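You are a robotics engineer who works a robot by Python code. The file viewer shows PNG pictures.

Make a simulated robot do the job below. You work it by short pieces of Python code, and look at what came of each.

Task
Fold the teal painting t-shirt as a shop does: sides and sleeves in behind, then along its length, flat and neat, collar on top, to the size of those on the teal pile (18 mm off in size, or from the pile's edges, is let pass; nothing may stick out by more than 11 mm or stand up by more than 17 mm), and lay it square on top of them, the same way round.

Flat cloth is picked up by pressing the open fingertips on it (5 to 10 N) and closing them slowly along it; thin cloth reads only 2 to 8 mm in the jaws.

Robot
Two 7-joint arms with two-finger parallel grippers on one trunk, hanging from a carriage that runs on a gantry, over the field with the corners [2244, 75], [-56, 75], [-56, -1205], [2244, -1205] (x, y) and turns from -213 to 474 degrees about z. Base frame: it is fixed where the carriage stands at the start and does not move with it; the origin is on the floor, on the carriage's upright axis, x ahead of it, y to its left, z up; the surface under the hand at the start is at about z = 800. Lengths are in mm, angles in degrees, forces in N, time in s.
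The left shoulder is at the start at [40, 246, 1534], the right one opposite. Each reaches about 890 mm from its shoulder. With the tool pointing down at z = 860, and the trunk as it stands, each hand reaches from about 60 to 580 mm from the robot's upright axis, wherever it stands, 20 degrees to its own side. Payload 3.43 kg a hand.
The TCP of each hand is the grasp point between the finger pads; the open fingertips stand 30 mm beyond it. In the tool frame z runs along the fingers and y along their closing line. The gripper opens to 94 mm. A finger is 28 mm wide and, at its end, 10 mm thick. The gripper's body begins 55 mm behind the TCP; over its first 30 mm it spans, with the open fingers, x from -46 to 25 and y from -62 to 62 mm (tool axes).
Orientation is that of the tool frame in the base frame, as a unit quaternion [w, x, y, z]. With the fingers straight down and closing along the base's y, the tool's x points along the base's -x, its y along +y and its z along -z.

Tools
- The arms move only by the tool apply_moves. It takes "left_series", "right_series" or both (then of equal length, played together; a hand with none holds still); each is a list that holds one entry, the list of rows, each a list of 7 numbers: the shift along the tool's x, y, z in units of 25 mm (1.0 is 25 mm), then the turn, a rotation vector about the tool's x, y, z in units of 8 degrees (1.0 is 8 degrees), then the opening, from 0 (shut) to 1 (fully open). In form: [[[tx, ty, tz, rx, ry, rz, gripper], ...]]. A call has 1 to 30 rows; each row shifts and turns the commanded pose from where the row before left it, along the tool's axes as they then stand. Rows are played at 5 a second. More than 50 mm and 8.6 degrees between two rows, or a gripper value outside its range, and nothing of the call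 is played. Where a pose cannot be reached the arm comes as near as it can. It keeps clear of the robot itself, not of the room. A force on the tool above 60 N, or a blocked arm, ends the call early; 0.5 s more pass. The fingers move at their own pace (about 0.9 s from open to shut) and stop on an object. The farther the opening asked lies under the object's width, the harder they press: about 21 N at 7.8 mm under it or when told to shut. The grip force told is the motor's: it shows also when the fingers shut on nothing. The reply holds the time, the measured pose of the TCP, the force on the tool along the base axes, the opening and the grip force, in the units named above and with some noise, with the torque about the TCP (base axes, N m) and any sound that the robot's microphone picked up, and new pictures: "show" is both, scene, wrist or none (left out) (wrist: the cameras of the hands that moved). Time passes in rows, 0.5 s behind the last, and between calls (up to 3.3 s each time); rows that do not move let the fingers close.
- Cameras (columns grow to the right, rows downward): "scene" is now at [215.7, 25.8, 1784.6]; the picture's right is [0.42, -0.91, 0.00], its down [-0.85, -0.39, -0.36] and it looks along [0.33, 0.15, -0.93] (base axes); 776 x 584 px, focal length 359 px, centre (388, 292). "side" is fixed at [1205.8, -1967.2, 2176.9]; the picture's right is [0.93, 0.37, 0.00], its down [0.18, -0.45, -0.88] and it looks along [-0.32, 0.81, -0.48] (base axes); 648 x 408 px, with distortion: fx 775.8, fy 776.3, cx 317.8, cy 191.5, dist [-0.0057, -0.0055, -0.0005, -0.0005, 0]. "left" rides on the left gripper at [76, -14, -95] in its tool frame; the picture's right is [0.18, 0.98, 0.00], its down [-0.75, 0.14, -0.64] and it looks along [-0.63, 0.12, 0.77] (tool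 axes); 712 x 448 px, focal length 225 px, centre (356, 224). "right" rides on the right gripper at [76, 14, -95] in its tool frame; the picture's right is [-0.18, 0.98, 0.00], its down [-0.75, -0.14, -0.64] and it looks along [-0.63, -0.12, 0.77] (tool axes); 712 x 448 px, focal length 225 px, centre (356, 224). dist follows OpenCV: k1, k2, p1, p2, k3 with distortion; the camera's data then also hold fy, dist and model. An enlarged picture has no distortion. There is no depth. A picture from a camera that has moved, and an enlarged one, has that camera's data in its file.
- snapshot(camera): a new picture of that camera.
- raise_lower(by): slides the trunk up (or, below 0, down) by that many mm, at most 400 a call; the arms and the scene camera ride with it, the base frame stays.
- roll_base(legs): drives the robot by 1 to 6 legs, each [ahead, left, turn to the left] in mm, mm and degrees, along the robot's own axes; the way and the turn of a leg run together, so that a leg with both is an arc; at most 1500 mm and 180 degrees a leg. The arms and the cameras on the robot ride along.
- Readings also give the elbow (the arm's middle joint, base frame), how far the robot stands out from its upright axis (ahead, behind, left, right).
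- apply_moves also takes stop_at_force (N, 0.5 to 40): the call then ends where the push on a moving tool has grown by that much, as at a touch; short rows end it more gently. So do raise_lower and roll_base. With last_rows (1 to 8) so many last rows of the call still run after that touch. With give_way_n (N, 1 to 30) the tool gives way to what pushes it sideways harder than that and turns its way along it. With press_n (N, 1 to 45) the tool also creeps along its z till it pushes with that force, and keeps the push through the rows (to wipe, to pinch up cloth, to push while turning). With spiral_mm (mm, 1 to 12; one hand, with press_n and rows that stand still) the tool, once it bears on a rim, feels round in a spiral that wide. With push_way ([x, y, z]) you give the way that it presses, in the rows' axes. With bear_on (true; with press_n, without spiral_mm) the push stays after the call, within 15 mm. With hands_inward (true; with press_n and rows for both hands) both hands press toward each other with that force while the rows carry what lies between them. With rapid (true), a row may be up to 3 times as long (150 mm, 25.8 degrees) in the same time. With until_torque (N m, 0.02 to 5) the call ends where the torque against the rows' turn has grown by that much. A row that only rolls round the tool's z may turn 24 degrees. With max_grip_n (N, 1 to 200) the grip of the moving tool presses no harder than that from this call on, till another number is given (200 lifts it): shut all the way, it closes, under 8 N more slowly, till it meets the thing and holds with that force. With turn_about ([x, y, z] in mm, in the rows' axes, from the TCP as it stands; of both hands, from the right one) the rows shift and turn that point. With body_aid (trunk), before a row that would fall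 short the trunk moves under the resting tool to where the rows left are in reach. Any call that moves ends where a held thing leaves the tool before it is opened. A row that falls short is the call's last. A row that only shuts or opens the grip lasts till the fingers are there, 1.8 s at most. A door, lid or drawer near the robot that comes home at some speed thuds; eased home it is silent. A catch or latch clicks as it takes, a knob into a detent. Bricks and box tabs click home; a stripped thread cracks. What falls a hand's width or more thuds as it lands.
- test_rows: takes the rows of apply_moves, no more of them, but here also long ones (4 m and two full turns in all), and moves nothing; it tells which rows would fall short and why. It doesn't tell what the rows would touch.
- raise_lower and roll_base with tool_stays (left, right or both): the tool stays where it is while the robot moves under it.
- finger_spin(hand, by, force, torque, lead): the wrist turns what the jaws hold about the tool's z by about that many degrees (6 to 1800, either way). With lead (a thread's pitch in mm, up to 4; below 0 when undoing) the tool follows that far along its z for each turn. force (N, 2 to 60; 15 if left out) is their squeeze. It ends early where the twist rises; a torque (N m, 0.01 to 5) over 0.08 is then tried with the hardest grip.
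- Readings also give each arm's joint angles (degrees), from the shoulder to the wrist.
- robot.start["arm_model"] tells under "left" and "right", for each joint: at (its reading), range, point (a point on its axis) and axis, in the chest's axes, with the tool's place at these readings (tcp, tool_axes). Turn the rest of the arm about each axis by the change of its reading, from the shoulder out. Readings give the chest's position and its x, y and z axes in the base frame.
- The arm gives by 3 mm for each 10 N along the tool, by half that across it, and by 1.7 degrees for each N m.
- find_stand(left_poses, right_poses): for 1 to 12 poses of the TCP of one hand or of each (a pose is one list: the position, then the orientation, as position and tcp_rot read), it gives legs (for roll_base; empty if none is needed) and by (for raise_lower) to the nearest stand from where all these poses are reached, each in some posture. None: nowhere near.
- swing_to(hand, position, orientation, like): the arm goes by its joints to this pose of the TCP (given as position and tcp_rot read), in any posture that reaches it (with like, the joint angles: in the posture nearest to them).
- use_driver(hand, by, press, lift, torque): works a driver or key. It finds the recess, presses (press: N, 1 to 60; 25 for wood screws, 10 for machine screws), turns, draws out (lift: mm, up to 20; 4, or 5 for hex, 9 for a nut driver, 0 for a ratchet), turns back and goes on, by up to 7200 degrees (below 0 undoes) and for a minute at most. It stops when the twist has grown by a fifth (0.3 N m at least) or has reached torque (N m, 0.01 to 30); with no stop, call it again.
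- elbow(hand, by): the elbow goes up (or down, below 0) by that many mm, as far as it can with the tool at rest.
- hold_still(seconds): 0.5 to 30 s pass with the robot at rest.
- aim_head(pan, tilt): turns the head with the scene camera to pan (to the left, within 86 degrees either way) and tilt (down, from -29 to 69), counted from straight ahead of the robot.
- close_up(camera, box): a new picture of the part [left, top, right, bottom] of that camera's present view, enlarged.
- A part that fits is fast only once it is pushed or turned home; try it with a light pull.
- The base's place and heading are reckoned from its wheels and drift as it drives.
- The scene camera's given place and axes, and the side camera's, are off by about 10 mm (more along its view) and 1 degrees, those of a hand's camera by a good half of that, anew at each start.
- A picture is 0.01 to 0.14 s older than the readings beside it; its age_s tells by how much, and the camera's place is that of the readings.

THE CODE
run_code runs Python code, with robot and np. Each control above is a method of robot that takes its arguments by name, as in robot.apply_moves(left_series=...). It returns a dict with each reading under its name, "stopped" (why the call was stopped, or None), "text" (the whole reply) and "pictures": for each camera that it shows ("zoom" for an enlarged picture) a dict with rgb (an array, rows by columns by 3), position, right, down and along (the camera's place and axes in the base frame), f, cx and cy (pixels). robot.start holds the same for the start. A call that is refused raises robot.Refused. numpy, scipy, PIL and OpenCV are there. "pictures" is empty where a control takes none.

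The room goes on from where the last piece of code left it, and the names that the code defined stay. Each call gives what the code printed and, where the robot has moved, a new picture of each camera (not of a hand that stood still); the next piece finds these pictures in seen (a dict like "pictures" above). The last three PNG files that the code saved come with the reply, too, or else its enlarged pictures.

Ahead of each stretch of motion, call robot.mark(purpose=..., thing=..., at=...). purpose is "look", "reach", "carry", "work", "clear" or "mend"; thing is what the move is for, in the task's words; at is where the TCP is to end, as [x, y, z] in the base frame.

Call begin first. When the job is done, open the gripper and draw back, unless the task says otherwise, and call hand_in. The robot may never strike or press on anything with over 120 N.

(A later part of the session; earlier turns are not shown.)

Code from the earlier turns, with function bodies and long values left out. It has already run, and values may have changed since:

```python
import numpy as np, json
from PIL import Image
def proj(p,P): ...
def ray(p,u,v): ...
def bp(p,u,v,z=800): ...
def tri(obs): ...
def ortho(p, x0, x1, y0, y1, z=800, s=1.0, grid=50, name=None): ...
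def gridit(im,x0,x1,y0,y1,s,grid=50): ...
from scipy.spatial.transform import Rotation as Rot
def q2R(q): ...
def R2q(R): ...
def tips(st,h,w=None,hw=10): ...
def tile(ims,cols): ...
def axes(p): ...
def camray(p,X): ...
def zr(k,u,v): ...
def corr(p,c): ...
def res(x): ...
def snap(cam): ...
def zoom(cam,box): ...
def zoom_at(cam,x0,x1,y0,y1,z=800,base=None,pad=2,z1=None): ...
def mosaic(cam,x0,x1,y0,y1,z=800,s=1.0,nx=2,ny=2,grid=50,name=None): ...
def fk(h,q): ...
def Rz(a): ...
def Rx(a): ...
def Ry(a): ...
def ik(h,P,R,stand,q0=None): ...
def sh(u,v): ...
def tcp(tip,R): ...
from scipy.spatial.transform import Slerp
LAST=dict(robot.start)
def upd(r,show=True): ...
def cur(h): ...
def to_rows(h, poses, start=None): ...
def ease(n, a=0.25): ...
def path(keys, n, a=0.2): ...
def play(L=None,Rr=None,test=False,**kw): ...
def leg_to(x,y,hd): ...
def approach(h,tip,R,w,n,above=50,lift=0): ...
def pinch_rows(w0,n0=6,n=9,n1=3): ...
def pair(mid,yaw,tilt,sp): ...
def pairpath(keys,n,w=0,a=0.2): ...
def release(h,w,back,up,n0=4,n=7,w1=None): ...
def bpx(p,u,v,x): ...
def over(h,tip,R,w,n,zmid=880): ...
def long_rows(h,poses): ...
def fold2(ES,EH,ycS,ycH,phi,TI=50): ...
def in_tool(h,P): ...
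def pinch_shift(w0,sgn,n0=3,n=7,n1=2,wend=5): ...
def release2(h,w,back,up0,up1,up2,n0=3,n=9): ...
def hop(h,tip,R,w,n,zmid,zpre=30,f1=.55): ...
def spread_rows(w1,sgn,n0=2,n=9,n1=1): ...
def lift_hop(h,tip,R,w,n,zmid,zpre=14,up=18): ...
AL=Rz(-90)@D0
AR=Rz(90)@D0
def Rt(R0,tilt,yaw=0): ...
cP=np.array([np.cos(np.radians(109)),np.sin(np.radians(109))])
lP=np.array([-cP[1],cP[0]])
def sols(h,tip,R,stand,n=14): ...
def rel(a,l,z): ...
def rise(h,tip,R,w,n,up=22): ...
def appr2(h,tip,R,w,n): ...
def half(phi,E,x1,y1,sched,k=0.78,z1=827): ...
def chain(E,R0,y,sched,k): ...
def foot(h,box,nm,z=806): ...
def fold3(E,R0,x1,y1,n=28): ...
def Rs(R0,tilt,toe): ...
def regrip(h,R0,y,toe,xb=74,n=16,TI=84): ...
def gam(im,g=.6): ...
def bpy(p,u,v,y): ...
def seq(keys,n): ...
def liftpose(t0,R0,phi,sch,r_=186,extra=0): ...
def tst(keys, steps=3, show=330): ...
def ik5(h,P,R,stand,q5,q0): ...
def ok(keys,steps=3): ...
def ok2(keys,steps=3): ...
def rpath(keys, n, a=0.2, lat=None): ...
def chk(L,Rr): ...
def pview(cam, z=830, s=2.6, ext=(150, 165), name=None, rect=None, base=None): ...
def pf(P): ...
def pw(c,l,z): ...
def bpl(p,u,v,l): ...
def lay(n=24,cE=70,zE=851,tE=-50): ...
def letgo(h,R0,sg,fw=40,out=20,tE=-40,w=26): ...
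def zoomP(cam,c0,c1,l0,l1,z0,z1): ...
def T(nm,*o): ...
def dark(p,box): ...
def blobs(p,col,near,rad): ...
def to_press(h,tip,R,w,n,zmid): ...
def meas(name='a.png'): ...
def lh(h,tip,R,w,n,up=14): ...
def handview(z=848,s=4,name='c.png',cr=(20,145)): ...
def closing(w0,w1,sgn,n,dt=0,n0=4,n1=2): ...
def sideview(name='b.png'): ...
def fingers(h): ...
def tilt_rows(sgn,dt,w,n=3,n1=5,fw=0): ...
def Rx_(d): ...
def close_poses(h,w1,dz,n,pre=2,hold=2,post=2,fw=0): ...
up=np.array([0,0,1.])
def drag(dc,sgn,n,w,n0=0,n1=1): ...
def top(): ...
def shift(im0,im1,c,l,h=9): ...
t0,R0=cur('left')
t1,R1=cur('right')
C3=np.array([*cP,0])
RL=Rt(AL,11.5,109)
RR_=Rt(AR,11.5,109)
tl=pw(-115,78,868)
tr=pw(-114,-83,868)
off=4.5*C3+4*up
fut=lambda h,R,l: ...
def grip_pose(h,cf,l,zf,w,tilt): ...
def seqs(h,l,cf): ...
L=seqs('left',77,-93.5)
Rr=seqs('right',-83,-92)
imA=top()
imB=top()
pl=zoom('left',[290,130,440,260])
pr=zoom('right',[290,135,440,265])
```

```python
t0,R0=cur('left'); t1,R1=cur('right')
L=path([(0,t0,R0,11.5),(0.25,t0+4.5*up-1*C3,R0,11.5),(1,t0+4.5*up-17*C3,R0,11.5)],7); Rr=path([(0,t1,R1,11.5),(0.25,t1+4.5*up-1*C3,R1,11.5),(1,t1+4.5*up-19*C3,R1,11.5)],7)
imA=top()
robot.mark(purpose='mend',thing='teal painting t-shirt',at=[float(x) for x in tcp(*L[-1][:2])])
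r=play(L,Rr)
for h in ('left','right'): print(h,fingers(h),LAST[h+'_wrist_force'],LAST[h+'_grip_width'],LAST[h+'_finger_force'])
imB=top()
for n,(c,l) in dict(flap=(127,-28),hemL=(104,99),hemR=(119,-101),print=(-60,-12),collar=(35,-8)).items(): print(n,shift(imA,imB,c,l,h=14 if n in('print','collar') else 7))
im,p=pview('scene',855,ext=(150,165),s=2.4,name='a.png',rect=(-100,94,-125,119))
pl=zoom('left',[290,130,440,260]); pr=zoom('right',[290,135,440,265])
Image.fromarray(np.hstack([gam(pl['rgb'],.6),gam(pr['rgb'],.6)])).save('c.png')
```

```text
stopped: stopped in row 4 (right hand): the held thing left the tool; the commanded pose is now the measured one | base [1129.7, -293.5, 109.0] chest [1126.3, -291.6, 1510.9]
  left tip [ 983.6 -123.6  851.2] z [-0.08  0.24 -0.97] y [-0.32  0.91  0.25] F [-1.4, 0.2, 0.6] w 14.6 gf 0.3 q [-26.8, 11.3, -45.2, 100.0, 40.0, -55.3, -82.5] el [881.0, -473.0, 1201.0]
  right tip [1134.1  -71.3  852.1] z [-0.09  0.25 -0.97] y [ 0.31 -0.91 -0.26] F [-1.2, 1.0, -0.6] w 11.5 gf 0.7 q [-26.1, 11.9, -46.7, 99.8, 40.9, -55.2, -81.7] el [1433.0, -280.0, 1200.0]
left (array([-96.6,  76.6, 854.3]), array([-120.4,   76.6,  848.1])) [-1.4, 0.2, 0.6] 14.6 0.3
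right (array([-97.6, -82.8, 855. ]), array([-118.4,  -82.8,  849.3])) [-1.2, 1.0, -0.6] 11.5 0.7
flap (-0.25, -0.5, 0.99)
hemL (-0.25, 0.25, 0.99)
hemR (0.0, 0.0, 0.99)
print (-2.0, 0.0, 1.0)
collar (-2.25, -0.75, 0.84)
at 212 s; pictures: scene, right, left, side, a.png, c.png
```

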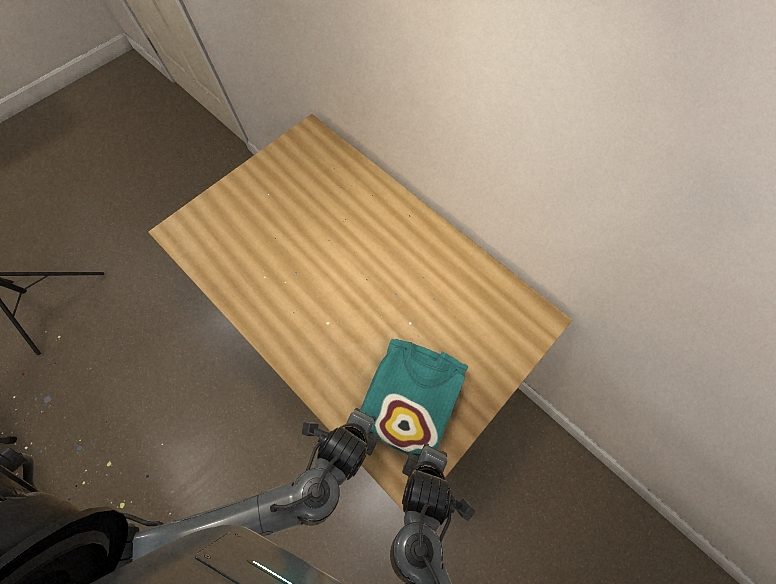

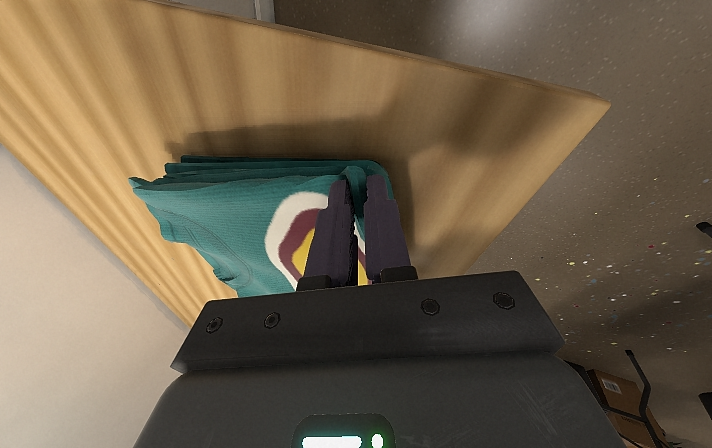

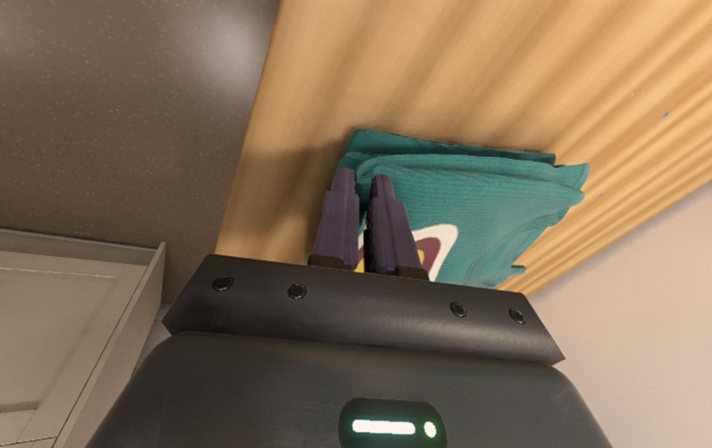

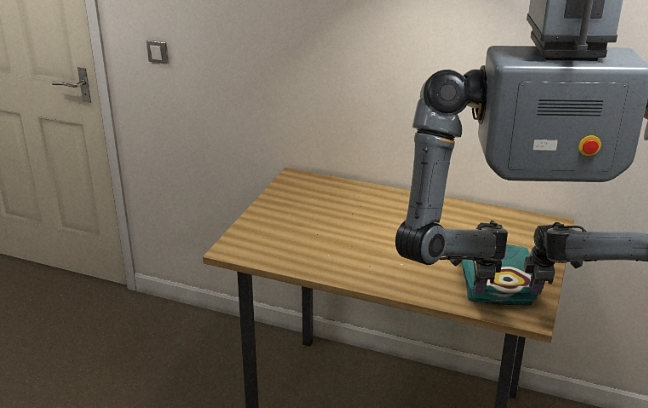

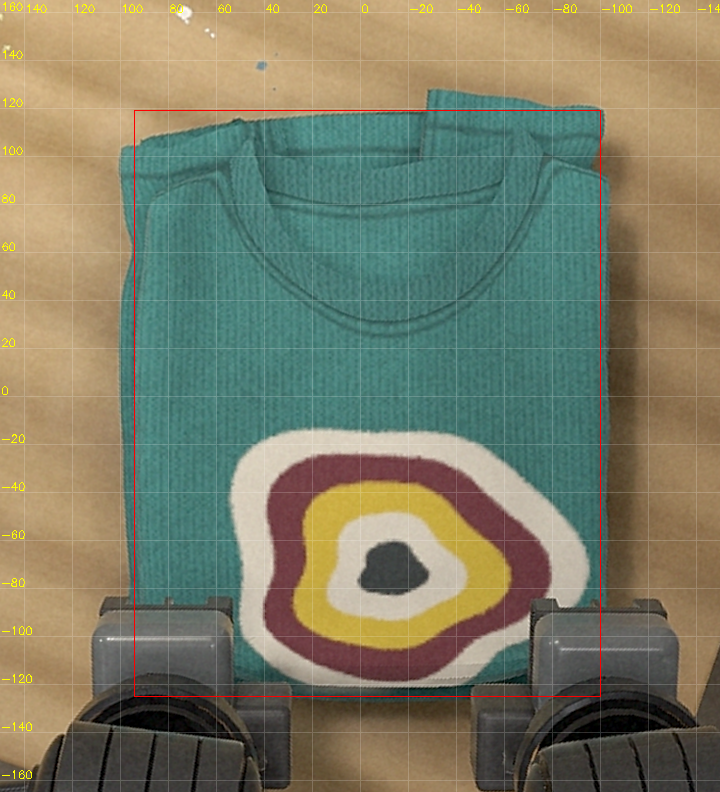

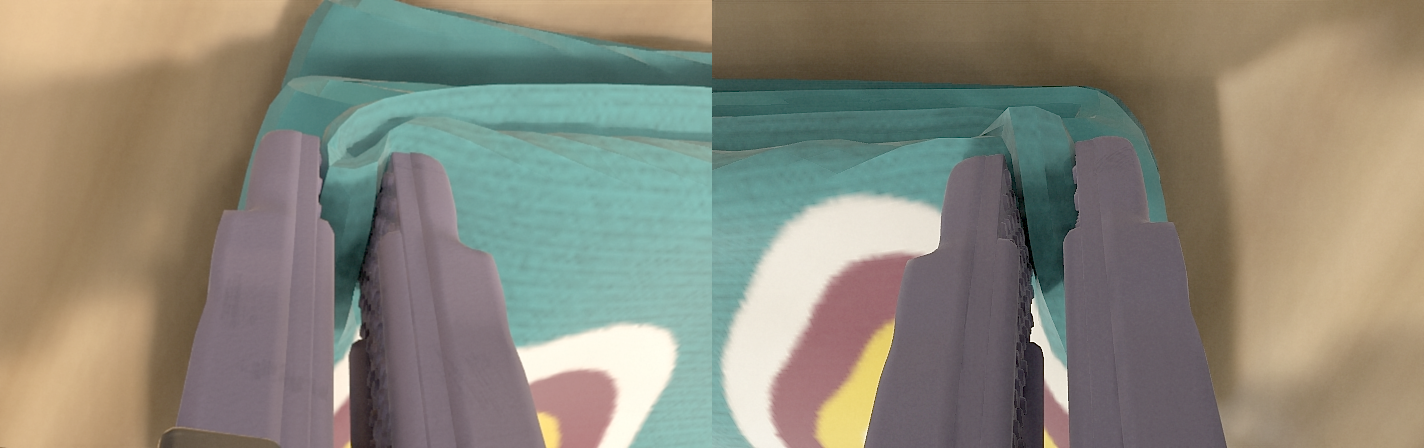

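```python
imA=top()
r=upd(robot.apply_moves(left_series=[[[0,0,0,0,0,0,0]]*4],right_series=[[[0,0,0,0,0,0,0]]*4],max_grip_n=8))
print(LAST['left_grip_width'],LAST['right_grip_width'],LAST['left_finger_force'],LAST['right_finger_force'])
if min(LAST['left_grip_width'],LAST['right_grip_width'])>3.5:
    t0,R0=cur('left'); t1,R1=cur('right')
    L=path([(0,t0,R0,0),(1,t0-17*C3,R0,0)],6); Rr=path([(0,t1,R1,0),(1,t1-19*C3,R1,0)],6)
    r=play(L,Rr)
for h in ('left','right'): print(h,fingers(h),LAST[h+'_wrist_force'],LAST[h+'_grip_width'],LAST[h+'_finger_force'])
imB=top()
for n,(c,l) in dict(flap=(127,-28),hemL=(104,99),hemR=(119,-101),print=(-64,-12),collar=(31,-8)).items(): print(n,shift(imA,imB,c,l,h=14 if n in('print','collar') else 7))
im,p=pview('scene',855,ext=(150,165),s=2.4,name='a.png',rect=(-100,94,-125,119))
pl=zoom('left',[290,130,440,260]); pr=zoom('right',[290,135,440,265])
Image.fromarray(np.hstack([gam(pl['rgb'],.6),gam(pr['rgb'],.6)])).save('c.png')
```

```text
stopped: None | base [1129.7, -293.5, 109.0] chest [1126.2, -291.5, 1510.9]
  left tip [ 983.5 -122.9  852.3] z [-0.08  0.24 -0.97] y [-0.32  0.91  0.25] F [-1.0, 0.1, 2.3] w 6.5 gf 9.0 q [-26.8, 11.3, -45.3, 100.1, 40.1, -55.3, -82.5] el [881.0, -474.0, 1201.0]
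  right tip [1133.4  -70.8  852.8] z [-0.09  0.25 -0.96] y [ 0.31 -0.91 -0.27] F [-1.3, 1.8, 1.3] w 6.5 gf 10.2 q [-26.1, 11.9, -46.7, 99.9, 40.9, -55.0, -81.7] el [1433.0, -280.0, 1200.0]
6.5 6.5 9.0 10.2
stopped: None | base [1129.7, -293.5, 109.0] chest [1126.2, -291.5, 1510.9]
  left tip [ 988.8 -139.6  851.6] z [-0.08  0.24 -0.97] y [-0.32  0.91  0.25] F [-1.6, 4.0, 2.4] w 6.5 gf 8.7 q [-28.5, 12.2, -46.5, 100.7, 41.3, -53.8, -82.3] el [880.0, -484.0, 1206.0]
  right tip [1140.1  -89.1  852.4] z [-0.09  0.25 -0.96] y [ 0.31 -0.91 -0.26] F [-1.3, 2.4, 0.7] w 6.2 gf 10.4 q [-28.0, 12.9, -48.1, 100.7, 42.5, -53.5, -81.5] el [1441.0, -288.0, 1205.0]
left (array([-117.4,   76.9,  853.7]), array([-133.3,   76.9,  849.5])) [-1.6, 4.0, 2.4] 6.5 8.7
right (array([-119. ,  -82.6,  854.5]), array([-134.7,  -82.6,  850.2])) [-1.3, 2.4, 0.7] 6.2 10.4
flap (-12.75, -5.75, 0.67)
hemL (-3.5, -6.0, 0.97)
hemR (-15.25, -6.0, 0.95)
print (-20.25, -0.25, 1.0)
collar (-20.25, -2.75, 0.82)
at 215 s; pictures: scene, right, left, side, a.png, c.png
```

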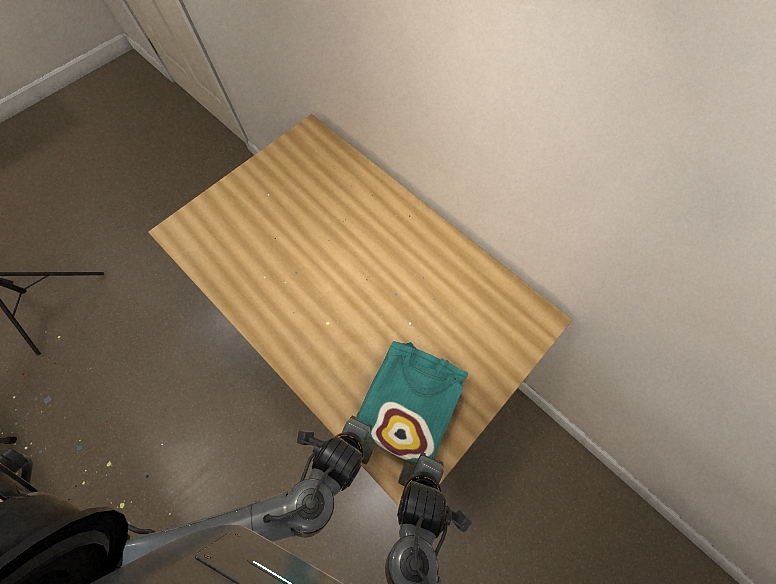

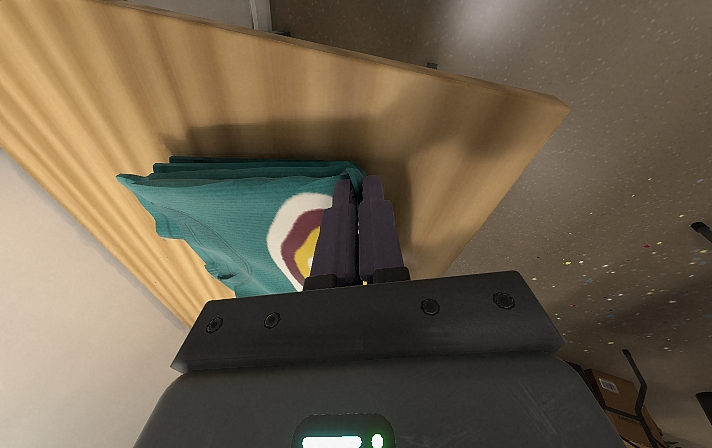

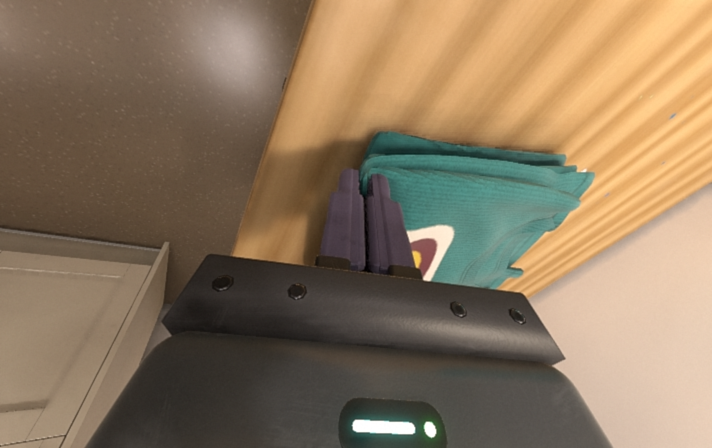

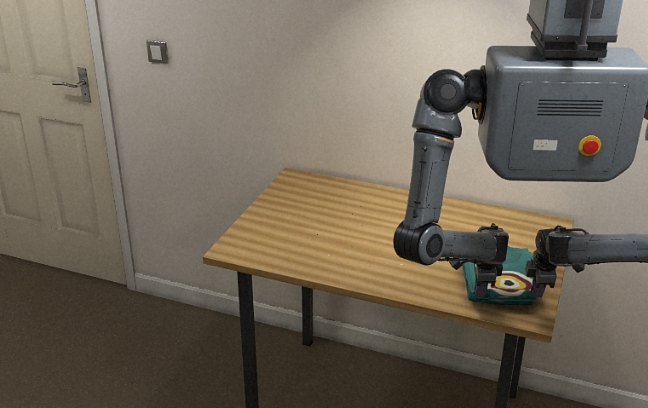

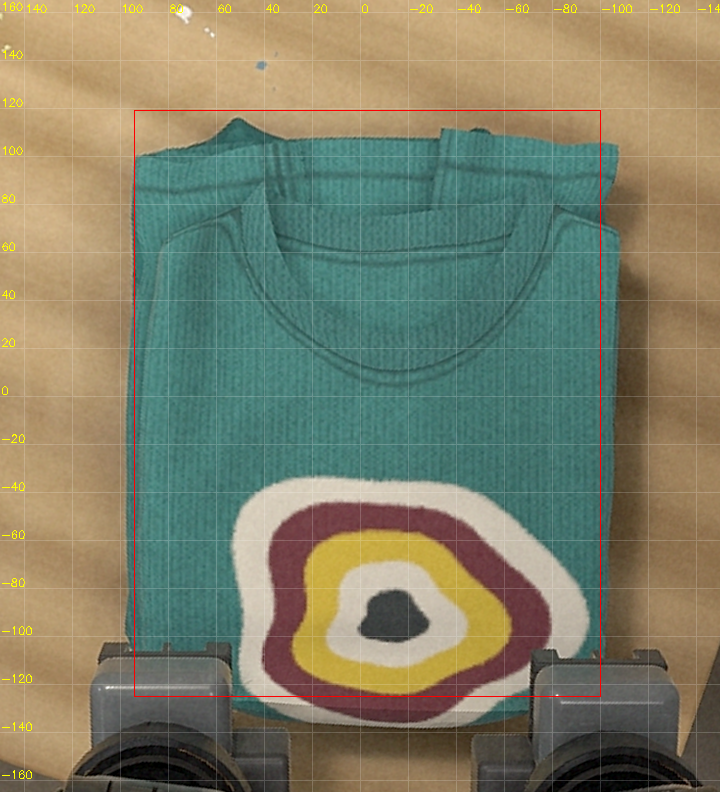

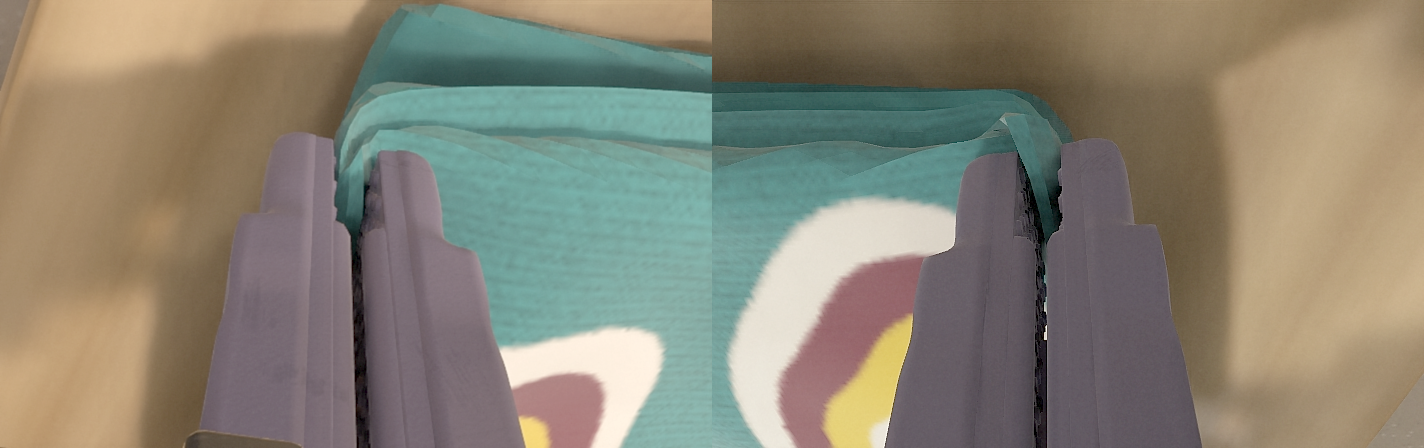

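```python
imA=top()
t0,R0=cur('left'); t1,R1=cur('right')
L=path([(0,t0,R0,0),(1,t0-11*C3,R0,0)],4); Rr=path([(0,t1,R1,0),(1,t1-1*C3,R1,0)],4)
robot.mark(purpose='mend',thing='teal painting t-shirt',at=[float(x) for x in tcp(*L[-1][:2])])
r=play(L,Rr)
for h in ('left','right'): print(h,fingers(h),LAST[h+'_wrist_force'],LAST[h+'_grip_width'],LAST[h+'_finger_force'])
imB=top()
for n,(c,l) in dict(flap=(111,-34),hemR=(104,-106),print=(-84,-12),collar=(11,-10)).items(): print(n,shift(imA,imB,c,l,h=14 if n in('print','collar') else 7))
im,p=pview('scene',855,ext=(150,165),s=2.4,name='a.png',rect=(-100,94,-125,119))
```

```text
stopped: None | base [1129.7, -293.5, 109.0] chest [1126.3, -291.6, 1510.9]
  left tip [ 992.5 -149.4  851.9] z [-0.08  0.24 -0.97] y [-0.32  0.91  0.25] F [-2.4, 2.4, 0.3] w 5.9 gf 7.8 q [-29.5, 12.7, -47.3, 101.1, 42.3, -53.1, -82.3] el [879.0, -489.0, 1208.0]
  right tip [1140.1  -90.4  852.7] z [-0.09  0.25 -0.96] y [ 0.31 -0.91 -0.26] F [0.0, 1.3, 1.3] w 6.2 gf 10.0 q [-28.0, 12.9, -48.3, 100.7, 42.7, -53.6, -81.7] el [1441.0, -288.0, 1205.0]
left (array([-128.1,   76.6,  853.9]), array([-143.5,   76.6,  849.9])) [-2.4, 2.4, 0.3] 5.9 7.8
right (array([-120.3,  -82.2,  854.8]), array([-135.9,  -82.1,  850.5])) [0.0, 1.3, 1.3] 6.2 10.0
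flap (-4.5, 8.0, 0.91)
hemR (-4.0, 7.0, 0.97)
print (-6.0, 1.5, 0.99)
collar (-7.25, 5.5, 0.73)
at 216 s; pictures: scene, left, side, a.png
```

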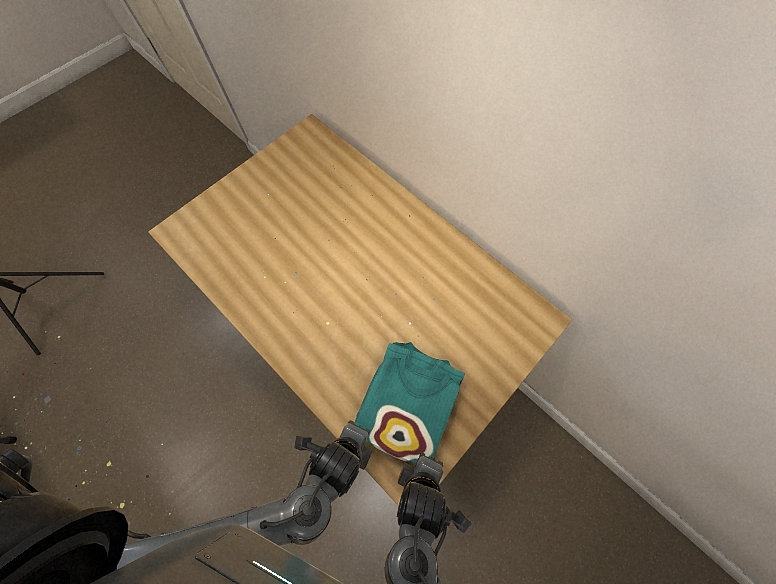

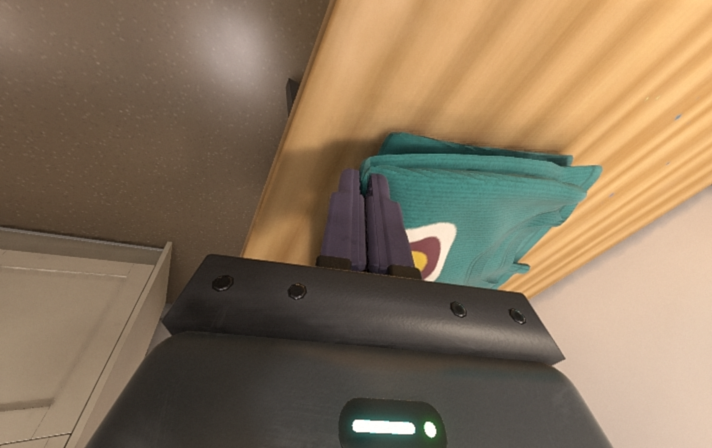

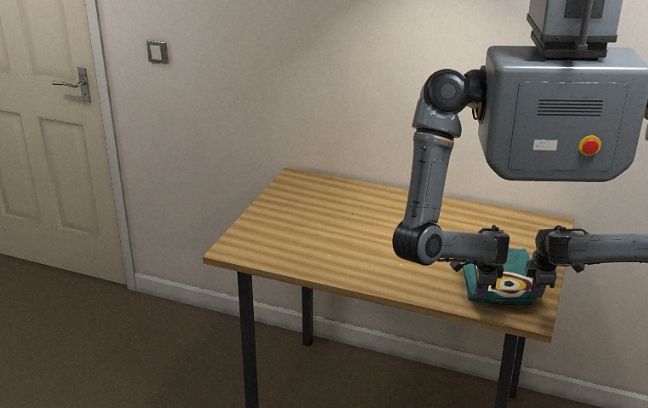

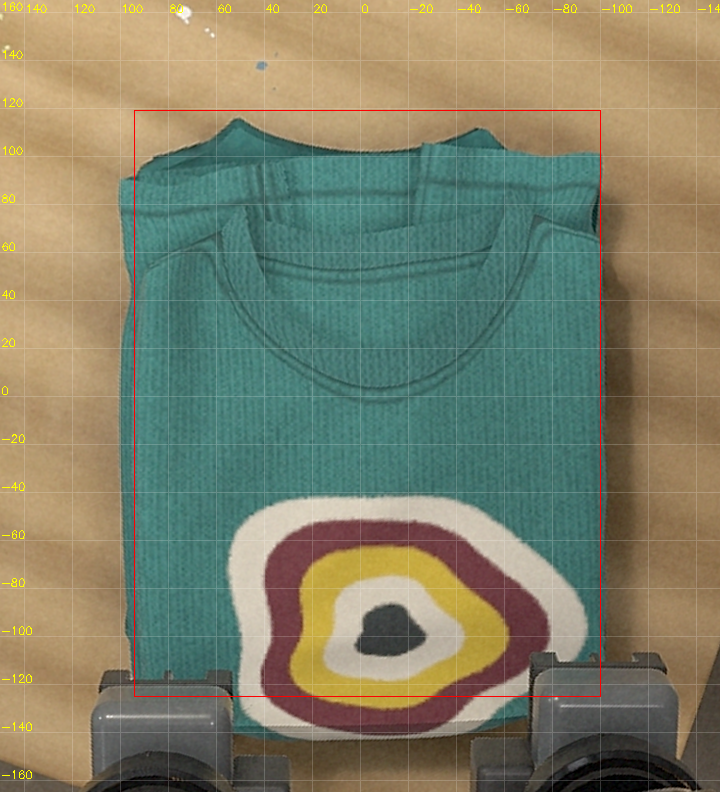

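```python
t0,R0=cur('left'); t1,R1=cur('right')
RL=Rt(AL,0,109+12); RR_=Rt(AR,0,109-8)
tl=pw(50,78,874); tr=pw(61,-86,876)
def rel(h,t,R,tend,Rend):
    s=1 if h=='left' else -1; S=Slerp([0,1],Rot.from_matrix([R,Rend]))
    a=t-s*R[:,1]*8; b=a-24*R[:,2]+2*up; m=(b+tend)/2; m[2]=902; e=tend+8*up-10*C3
    return [(t-s*R[:,1]*3,R,12),(t-s*R[:,1]*6,R,19),(a,R,23),(a,R,23)]+path([(0,a,R,23),(0.25,b,R,23),(0.58,m,S(.55).as_matrix(),12),(0.85,e,S(.95).as_matrix(),2),(1,tend,Rend,0)],14)
L=rel('left',t0,R0,tl,RL); Rr=rel('right',t1,R1,tr,RR_)
print(chk(L,Rr))
robot.mark(purpose='mend',thing='teal painting t-shirt',at=[float(x) for x in tcp(tl,RL)])
r=play(L,Rr,max_grip_n=20)
for h in ('left','right'): print(h,pf(cur(h)[0]).round(1),LAST[h+'_wrist_force'],LAST[h+'_grip_width'])
im,p=pview('scene',855,ext=(150,165),s=2.4,name='a.png',rect=(-100,94,-125,119))
handview(853,4,'c.png',cr=(5,130)); sideview()
```

```text
ok
stopped: None | base [1129.7, -293.5, 109.0] chest [1126.3, -291.7, 1511.5]
  left tip [930.4  25.1 872.7] z [ 0. -0. -1.] y [-0.51  0.86 -0.  ] F [-0.5, -0.8, 1.3] w 0.0 gf 16.2 q [-3.5, -6.0, -27.4, 82.7, 42.4, -79.7, -92.8] el [925.0, -311.0, 1175.0]
  right tip [1082.9   90.   875.4] z [ 0.   -0.01 -1.  ] y [ 0.19 -0.98  0.01] F [-0.7, -0.5, 0.5] w 0.0 gf 16.4 q [-1.9, -5.1, -27.1, 82.0, 37.1, -81.2, -91.8] el [1298.0, -173.0, 1175.0]
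left [ 49.5  78.4 872.7] [-0.5, -0.8, 1.3] 0.0
right [ 61.2 -86.8 875.4] [-0.7, -0.5, 0.5] 0.0
at 220 s; pictures: scene, right, left, side, a.png, c.png, b.png
```

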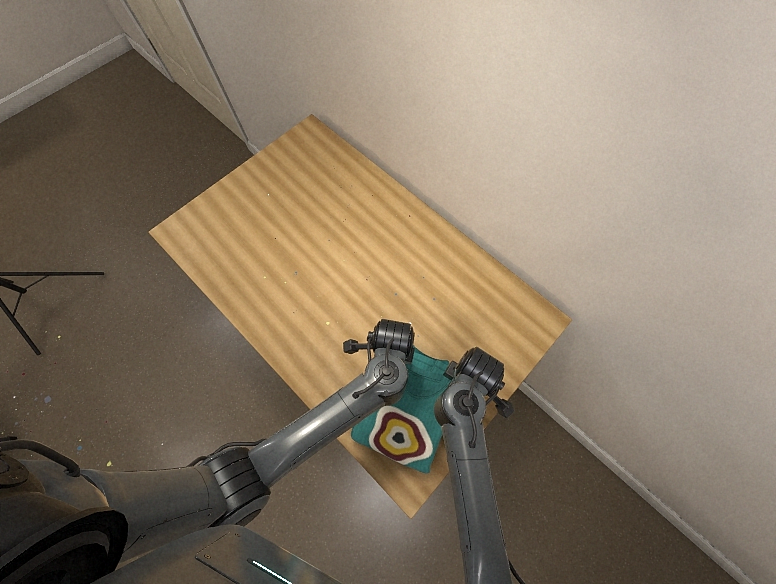

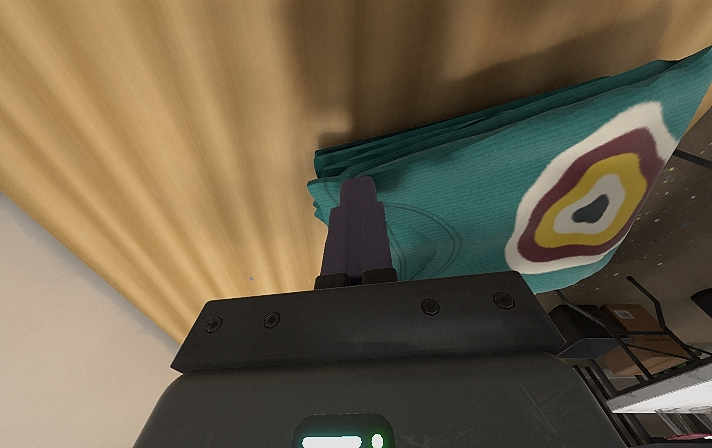

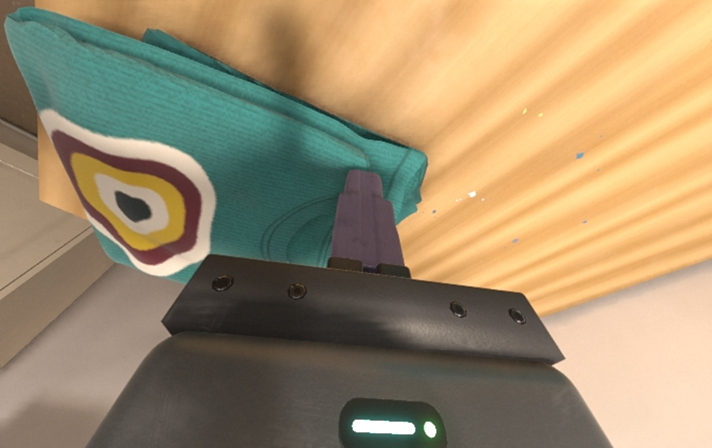

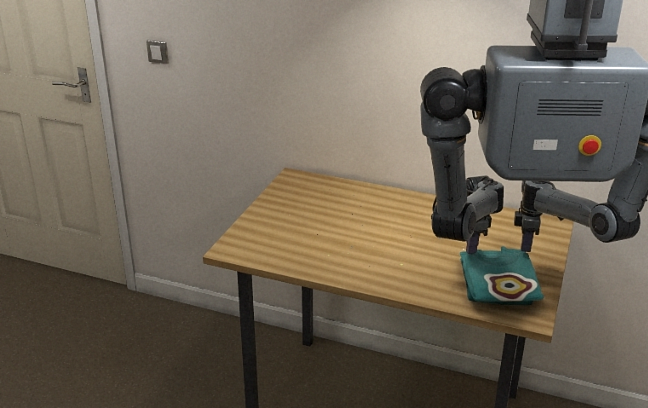

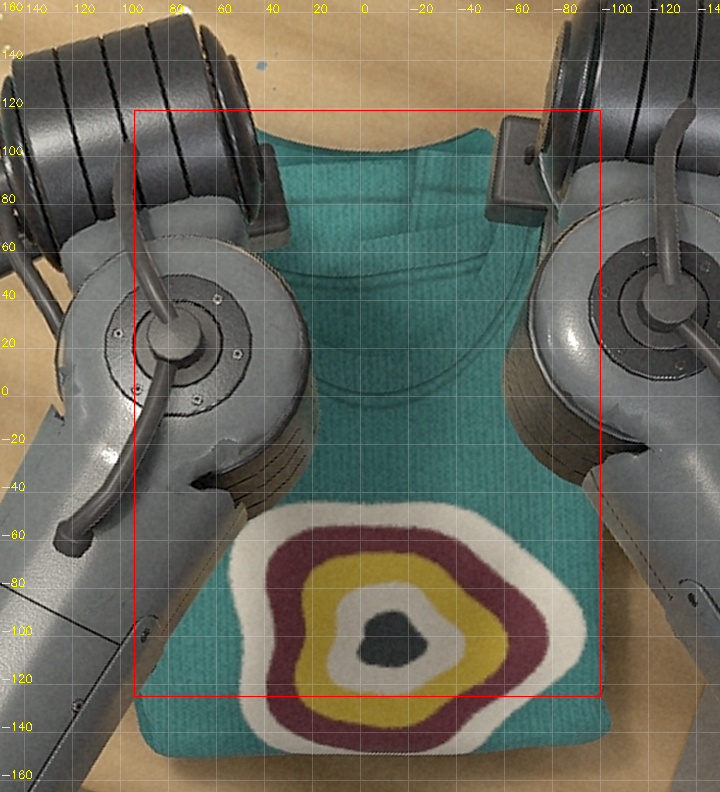

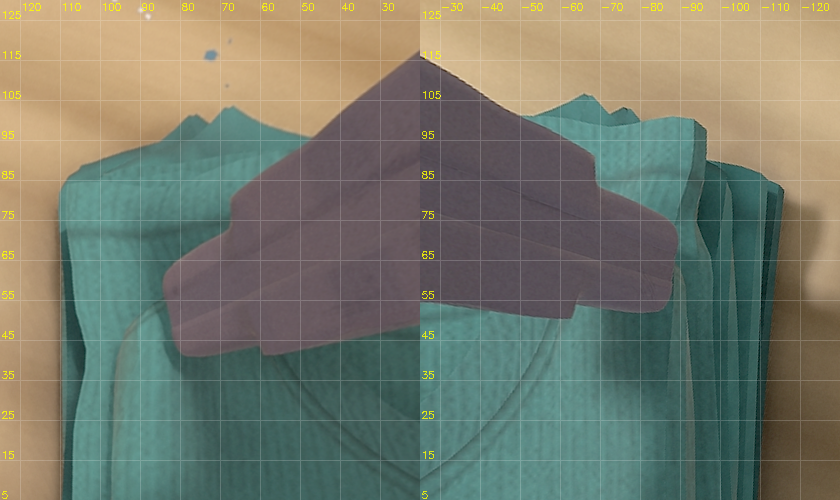

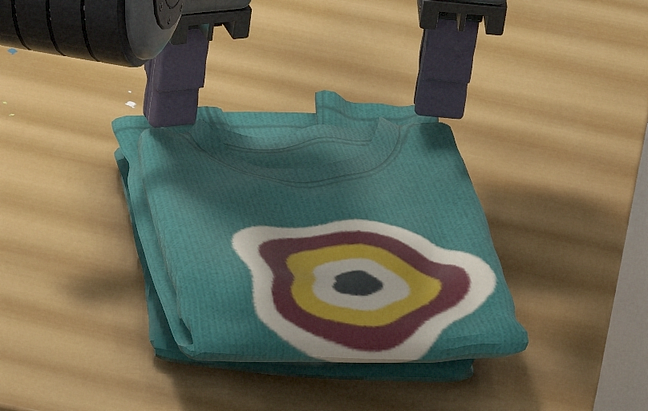

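```python
L3=np.array([*lP,0])
t0,R0=cur('left'); t1,R1=cur('right')
a0=t0.copy(); a0[2]=853; a1=t1.copy(); a1[2]=854
robot.mark(purpose='mend',thing='teal painting t-shirt',at=[float(x) for x in tcp(pw(88,83,850),R0)])
r=play(path([(0,t0,R0,0),(1,a0,R0,0)],3),path([(0,t1,R1,0),(1,a1,R1,0)],3))
imA=top()
def slide(dL,dR,n,n0,n1=2,N=14):
    t0,R0=cur('left'); t1,R1=cur('right')
    mk=lambda t,R,d:[(t,R,0)]*n0+[(t+(d[0]*C3+d[1]*L3)*(i+1)/n,R,0) for i in range(n)]+[(t+d[0]*C3+d[1]*L3,R,0)]*n1
    return play(mk(t0,R0,dL),mk(t1,R1,dR),press_n=N,bear_on=True)
r=slide((23,3),(21,2),6,6)
for h in ('left','right'): print(h,pf(cur(h)[0]).round(1),LAST[h+'_wrist_force'],LAST[h+'_grip_width'])
imB=top()
for n,(c,l) in dict(flap=(100,-25),print=(-92,-12),collar=(0,-6)).items(): print(n,shift(imA,imB,c,l,h=14 if n in('print','collar') else 7))
im,p=pview('scene',855,ext=(150,165),s=2.4,name='a.png',rect=(-100,94,-125,119))
handview(850,4,'c.png',cr=(5,130)); sideview()
```

```text
stopped: None | base [1129.7, -293.5, 109.0] chest [1126.3, -291.7, 1511.3]
  left tip [931.5  24.7 853.3] z [ 0. -0. -1.] y [-0.51  0.86 -0.  ] F [-0.8, 0.5, 0.9] w 0.0 gf 16.7 q [-3.7, -8.2, -24.2, 78.9, 39.4, -75.8, -92.6] el [936.0, -308.0, 1177.0]
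  right tip [1082.9   89.6  854.1] z [ 0.   -0.01 -1.  ] y [ 0.19 -0.98  0.01] F [1.1, -0.2, 1.4] w 0.0 gf 16.6 q [-1.9, -8.0, -23.7, 77.5, 36.6, -76.6, -94.3] el [1284.0, -177.0, 1177.0]
stopped: None | base [1129.7, -293.5, 109.0] chest [1126.6, -292.1, 1511.4]
  left tip [923.   44.3 846.7] z [ 0.01 -0.01 -1.  ] y [-0.51  0.86 -0.01] F [2.1, -7.3, 14.4] w 0.0 gf 17.4 q [-0.1, -9.8, -21.0, 74.0, 36.1, -75.0, -91.9] el [936.0, -285.0, 1179.0]
  right tip [1074.3  106.3  847. ] z [ 0.   -0.02 -1.  ] y [ 0.2  -0.98  0.02] F [3.8, -6.6, 14.6] w 0.0 gf 16.5 q [1.6, -9.8, -21.0, 72.1, 33.7, -75.5, -93.5] el [1269.0, -160.0, 1180.0]
left [ 70.   79.2 846.7] [2.1, -7.3, 14.4] 0.0
right [ 79.4 -84.1 847. ] [3.8, -6.6, 14.6] 0.0
flap (10.5, -1.0, 0.77)
print (21.25, 3.0, 0.99)
collar (22.0, 2.0, 0.63)
at 226 s; pictures: scene, right, left, side, a.png, c.png, b.png
```

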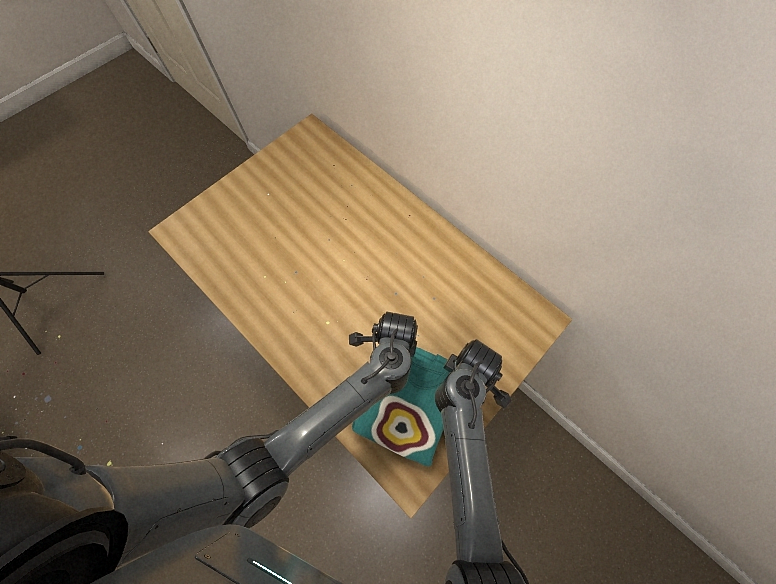

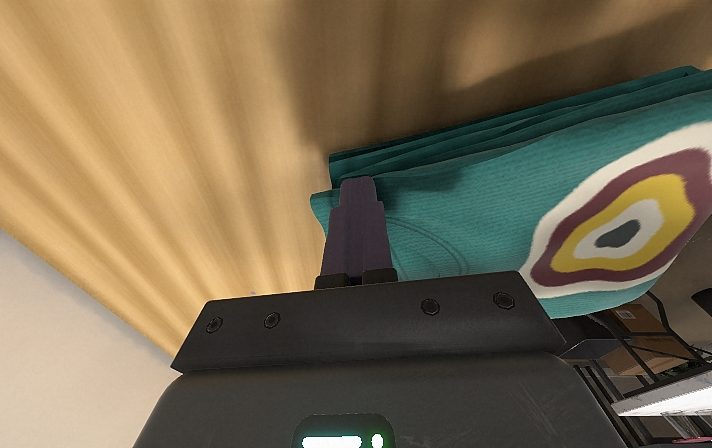

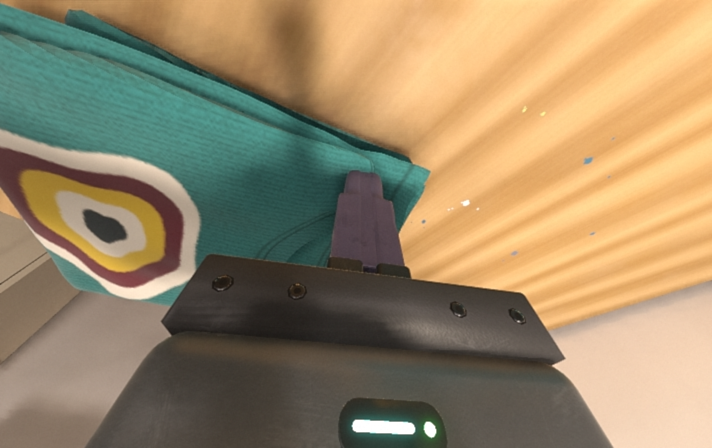

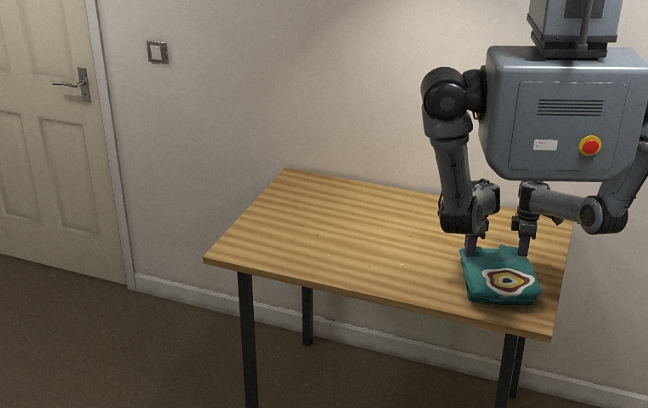

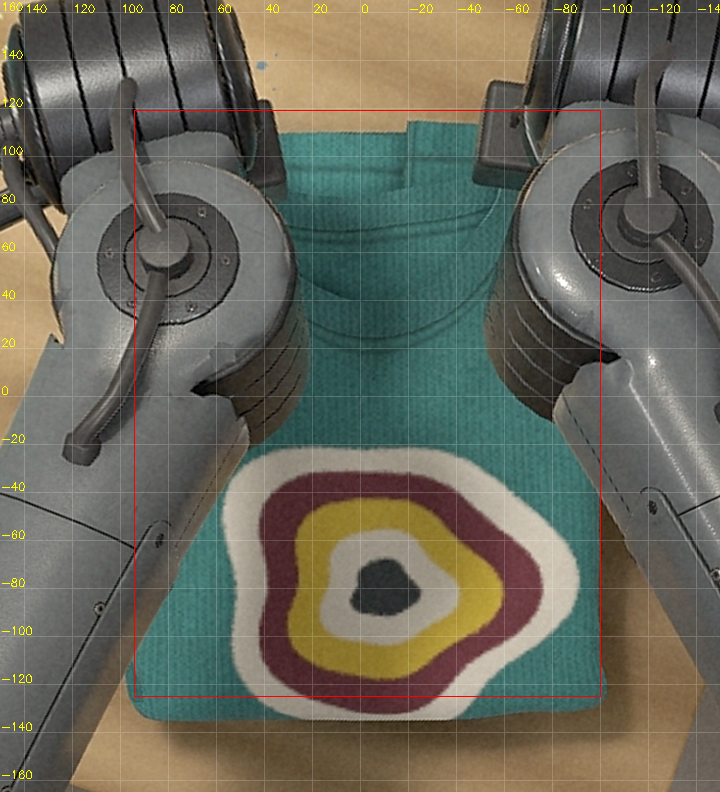

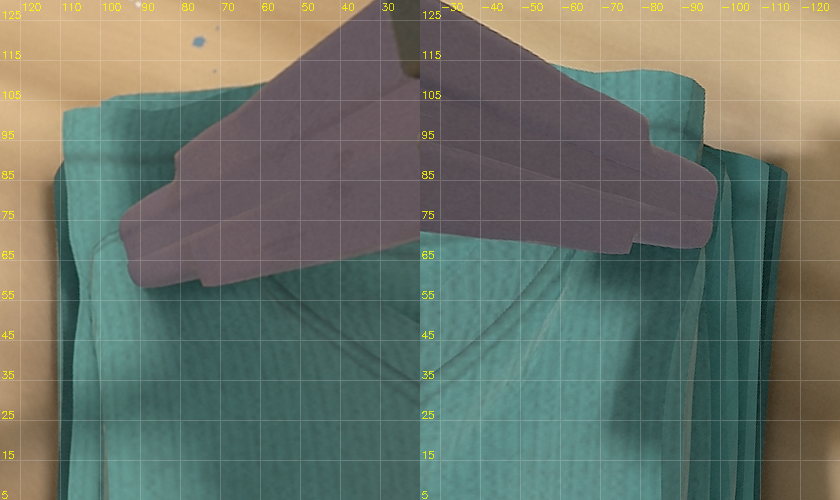

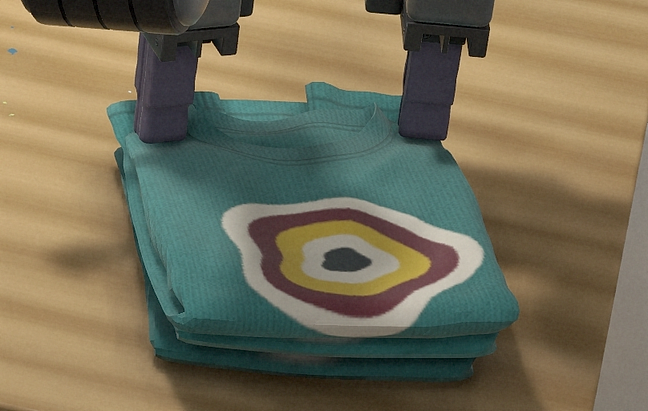

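```python
def astride(h,ci,li,zi,w,dz,yaw):
    s=1 if h=='left' else -1; R=Rt(AL if h=='left' else AR,-min(12,np.degrees(np.arcsin(dz/(w+7)))),109+yaw)
    return (pw(ci,li,zi)+s*R[:,1]*(w/2+5),R,w)
t0,R0=cur('left'); t1,R1=cur('right')
PL=astride('left',63.5,79,867,30,3.0,8); PR=astride('right',73,-85,868,26,3.6,0)
off=-3*C3+4*up
L=path([(0,t0,R0,0),(0.15,t0+off,R0,0),(0.5,t0+off+15*up,R0,10),(1,PL[0]+off,PL[1],30)],6); Rr=path([(0,t1,R1,0),(0.15,t1+off,R1,0),(0.5,t1+off+16*up,R1,10),(1,PR[0]+off,PR[1],26)],6)
print(chk(L,Rr))
robot.mark(purpose='mend',thing='teal painting t-shirt',at=[float(x) for x in tcp(PL[0]-17*up,PL[1])])
r=play(L,Rr,max_grip_n=40)
for h in ('left','right'): print(h,fingers(h),LAST[h+'_wrist_force'],LAST[h+'_grip_width'])
im,p=pview('scene',855,ext=(150,165),s=2.4,name='a.png',rect=(-100,94,-125,119))
handview(850,4,'c.png',cr=(20,145))
```

```text
ok
stopped: None | base [1129.7, -293.5, 109.0] chest [1126.3, -291.8, 1511.3]
  left tip [915.   54.  866.5] z [ 0.03 -0.07 -1.  ] y [-0.46  0.88 -0.08] F [-0.1, -1.0, -1.0] w 30.1 gf 0.0 q [3.4, -8.2, -22.1, 74.0, 35.4, -82.8, -93.7] el [921.0, -269.0, 1180.0]
  right tip [1072.4  116.   867. ] z [ 0.04 -0.09 -1.  ] y [ 0.32 -0.94  0.1 ] F [-0.1, -0.8, -0.2] w 26.0 gf 0.0 q [5.6, -7.9, -23.0, 71.5, 31.3, -84.2, -96.9] el [1270.0, -135.0, 1182.0]
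left (array([101.5,  86.5, 864.9]), array([ 62. ,  80.7, 868. ])) [-0.1, -1.0, -1.0] 30.1
right (array([107. , -85.5, 865.3]), array([ 71.2, -85.3, 868.8])) [-0.1, -0.8, -0.2] 26.0
at 231 s; pictures: scene, right, left, side, a.png, c.png
```

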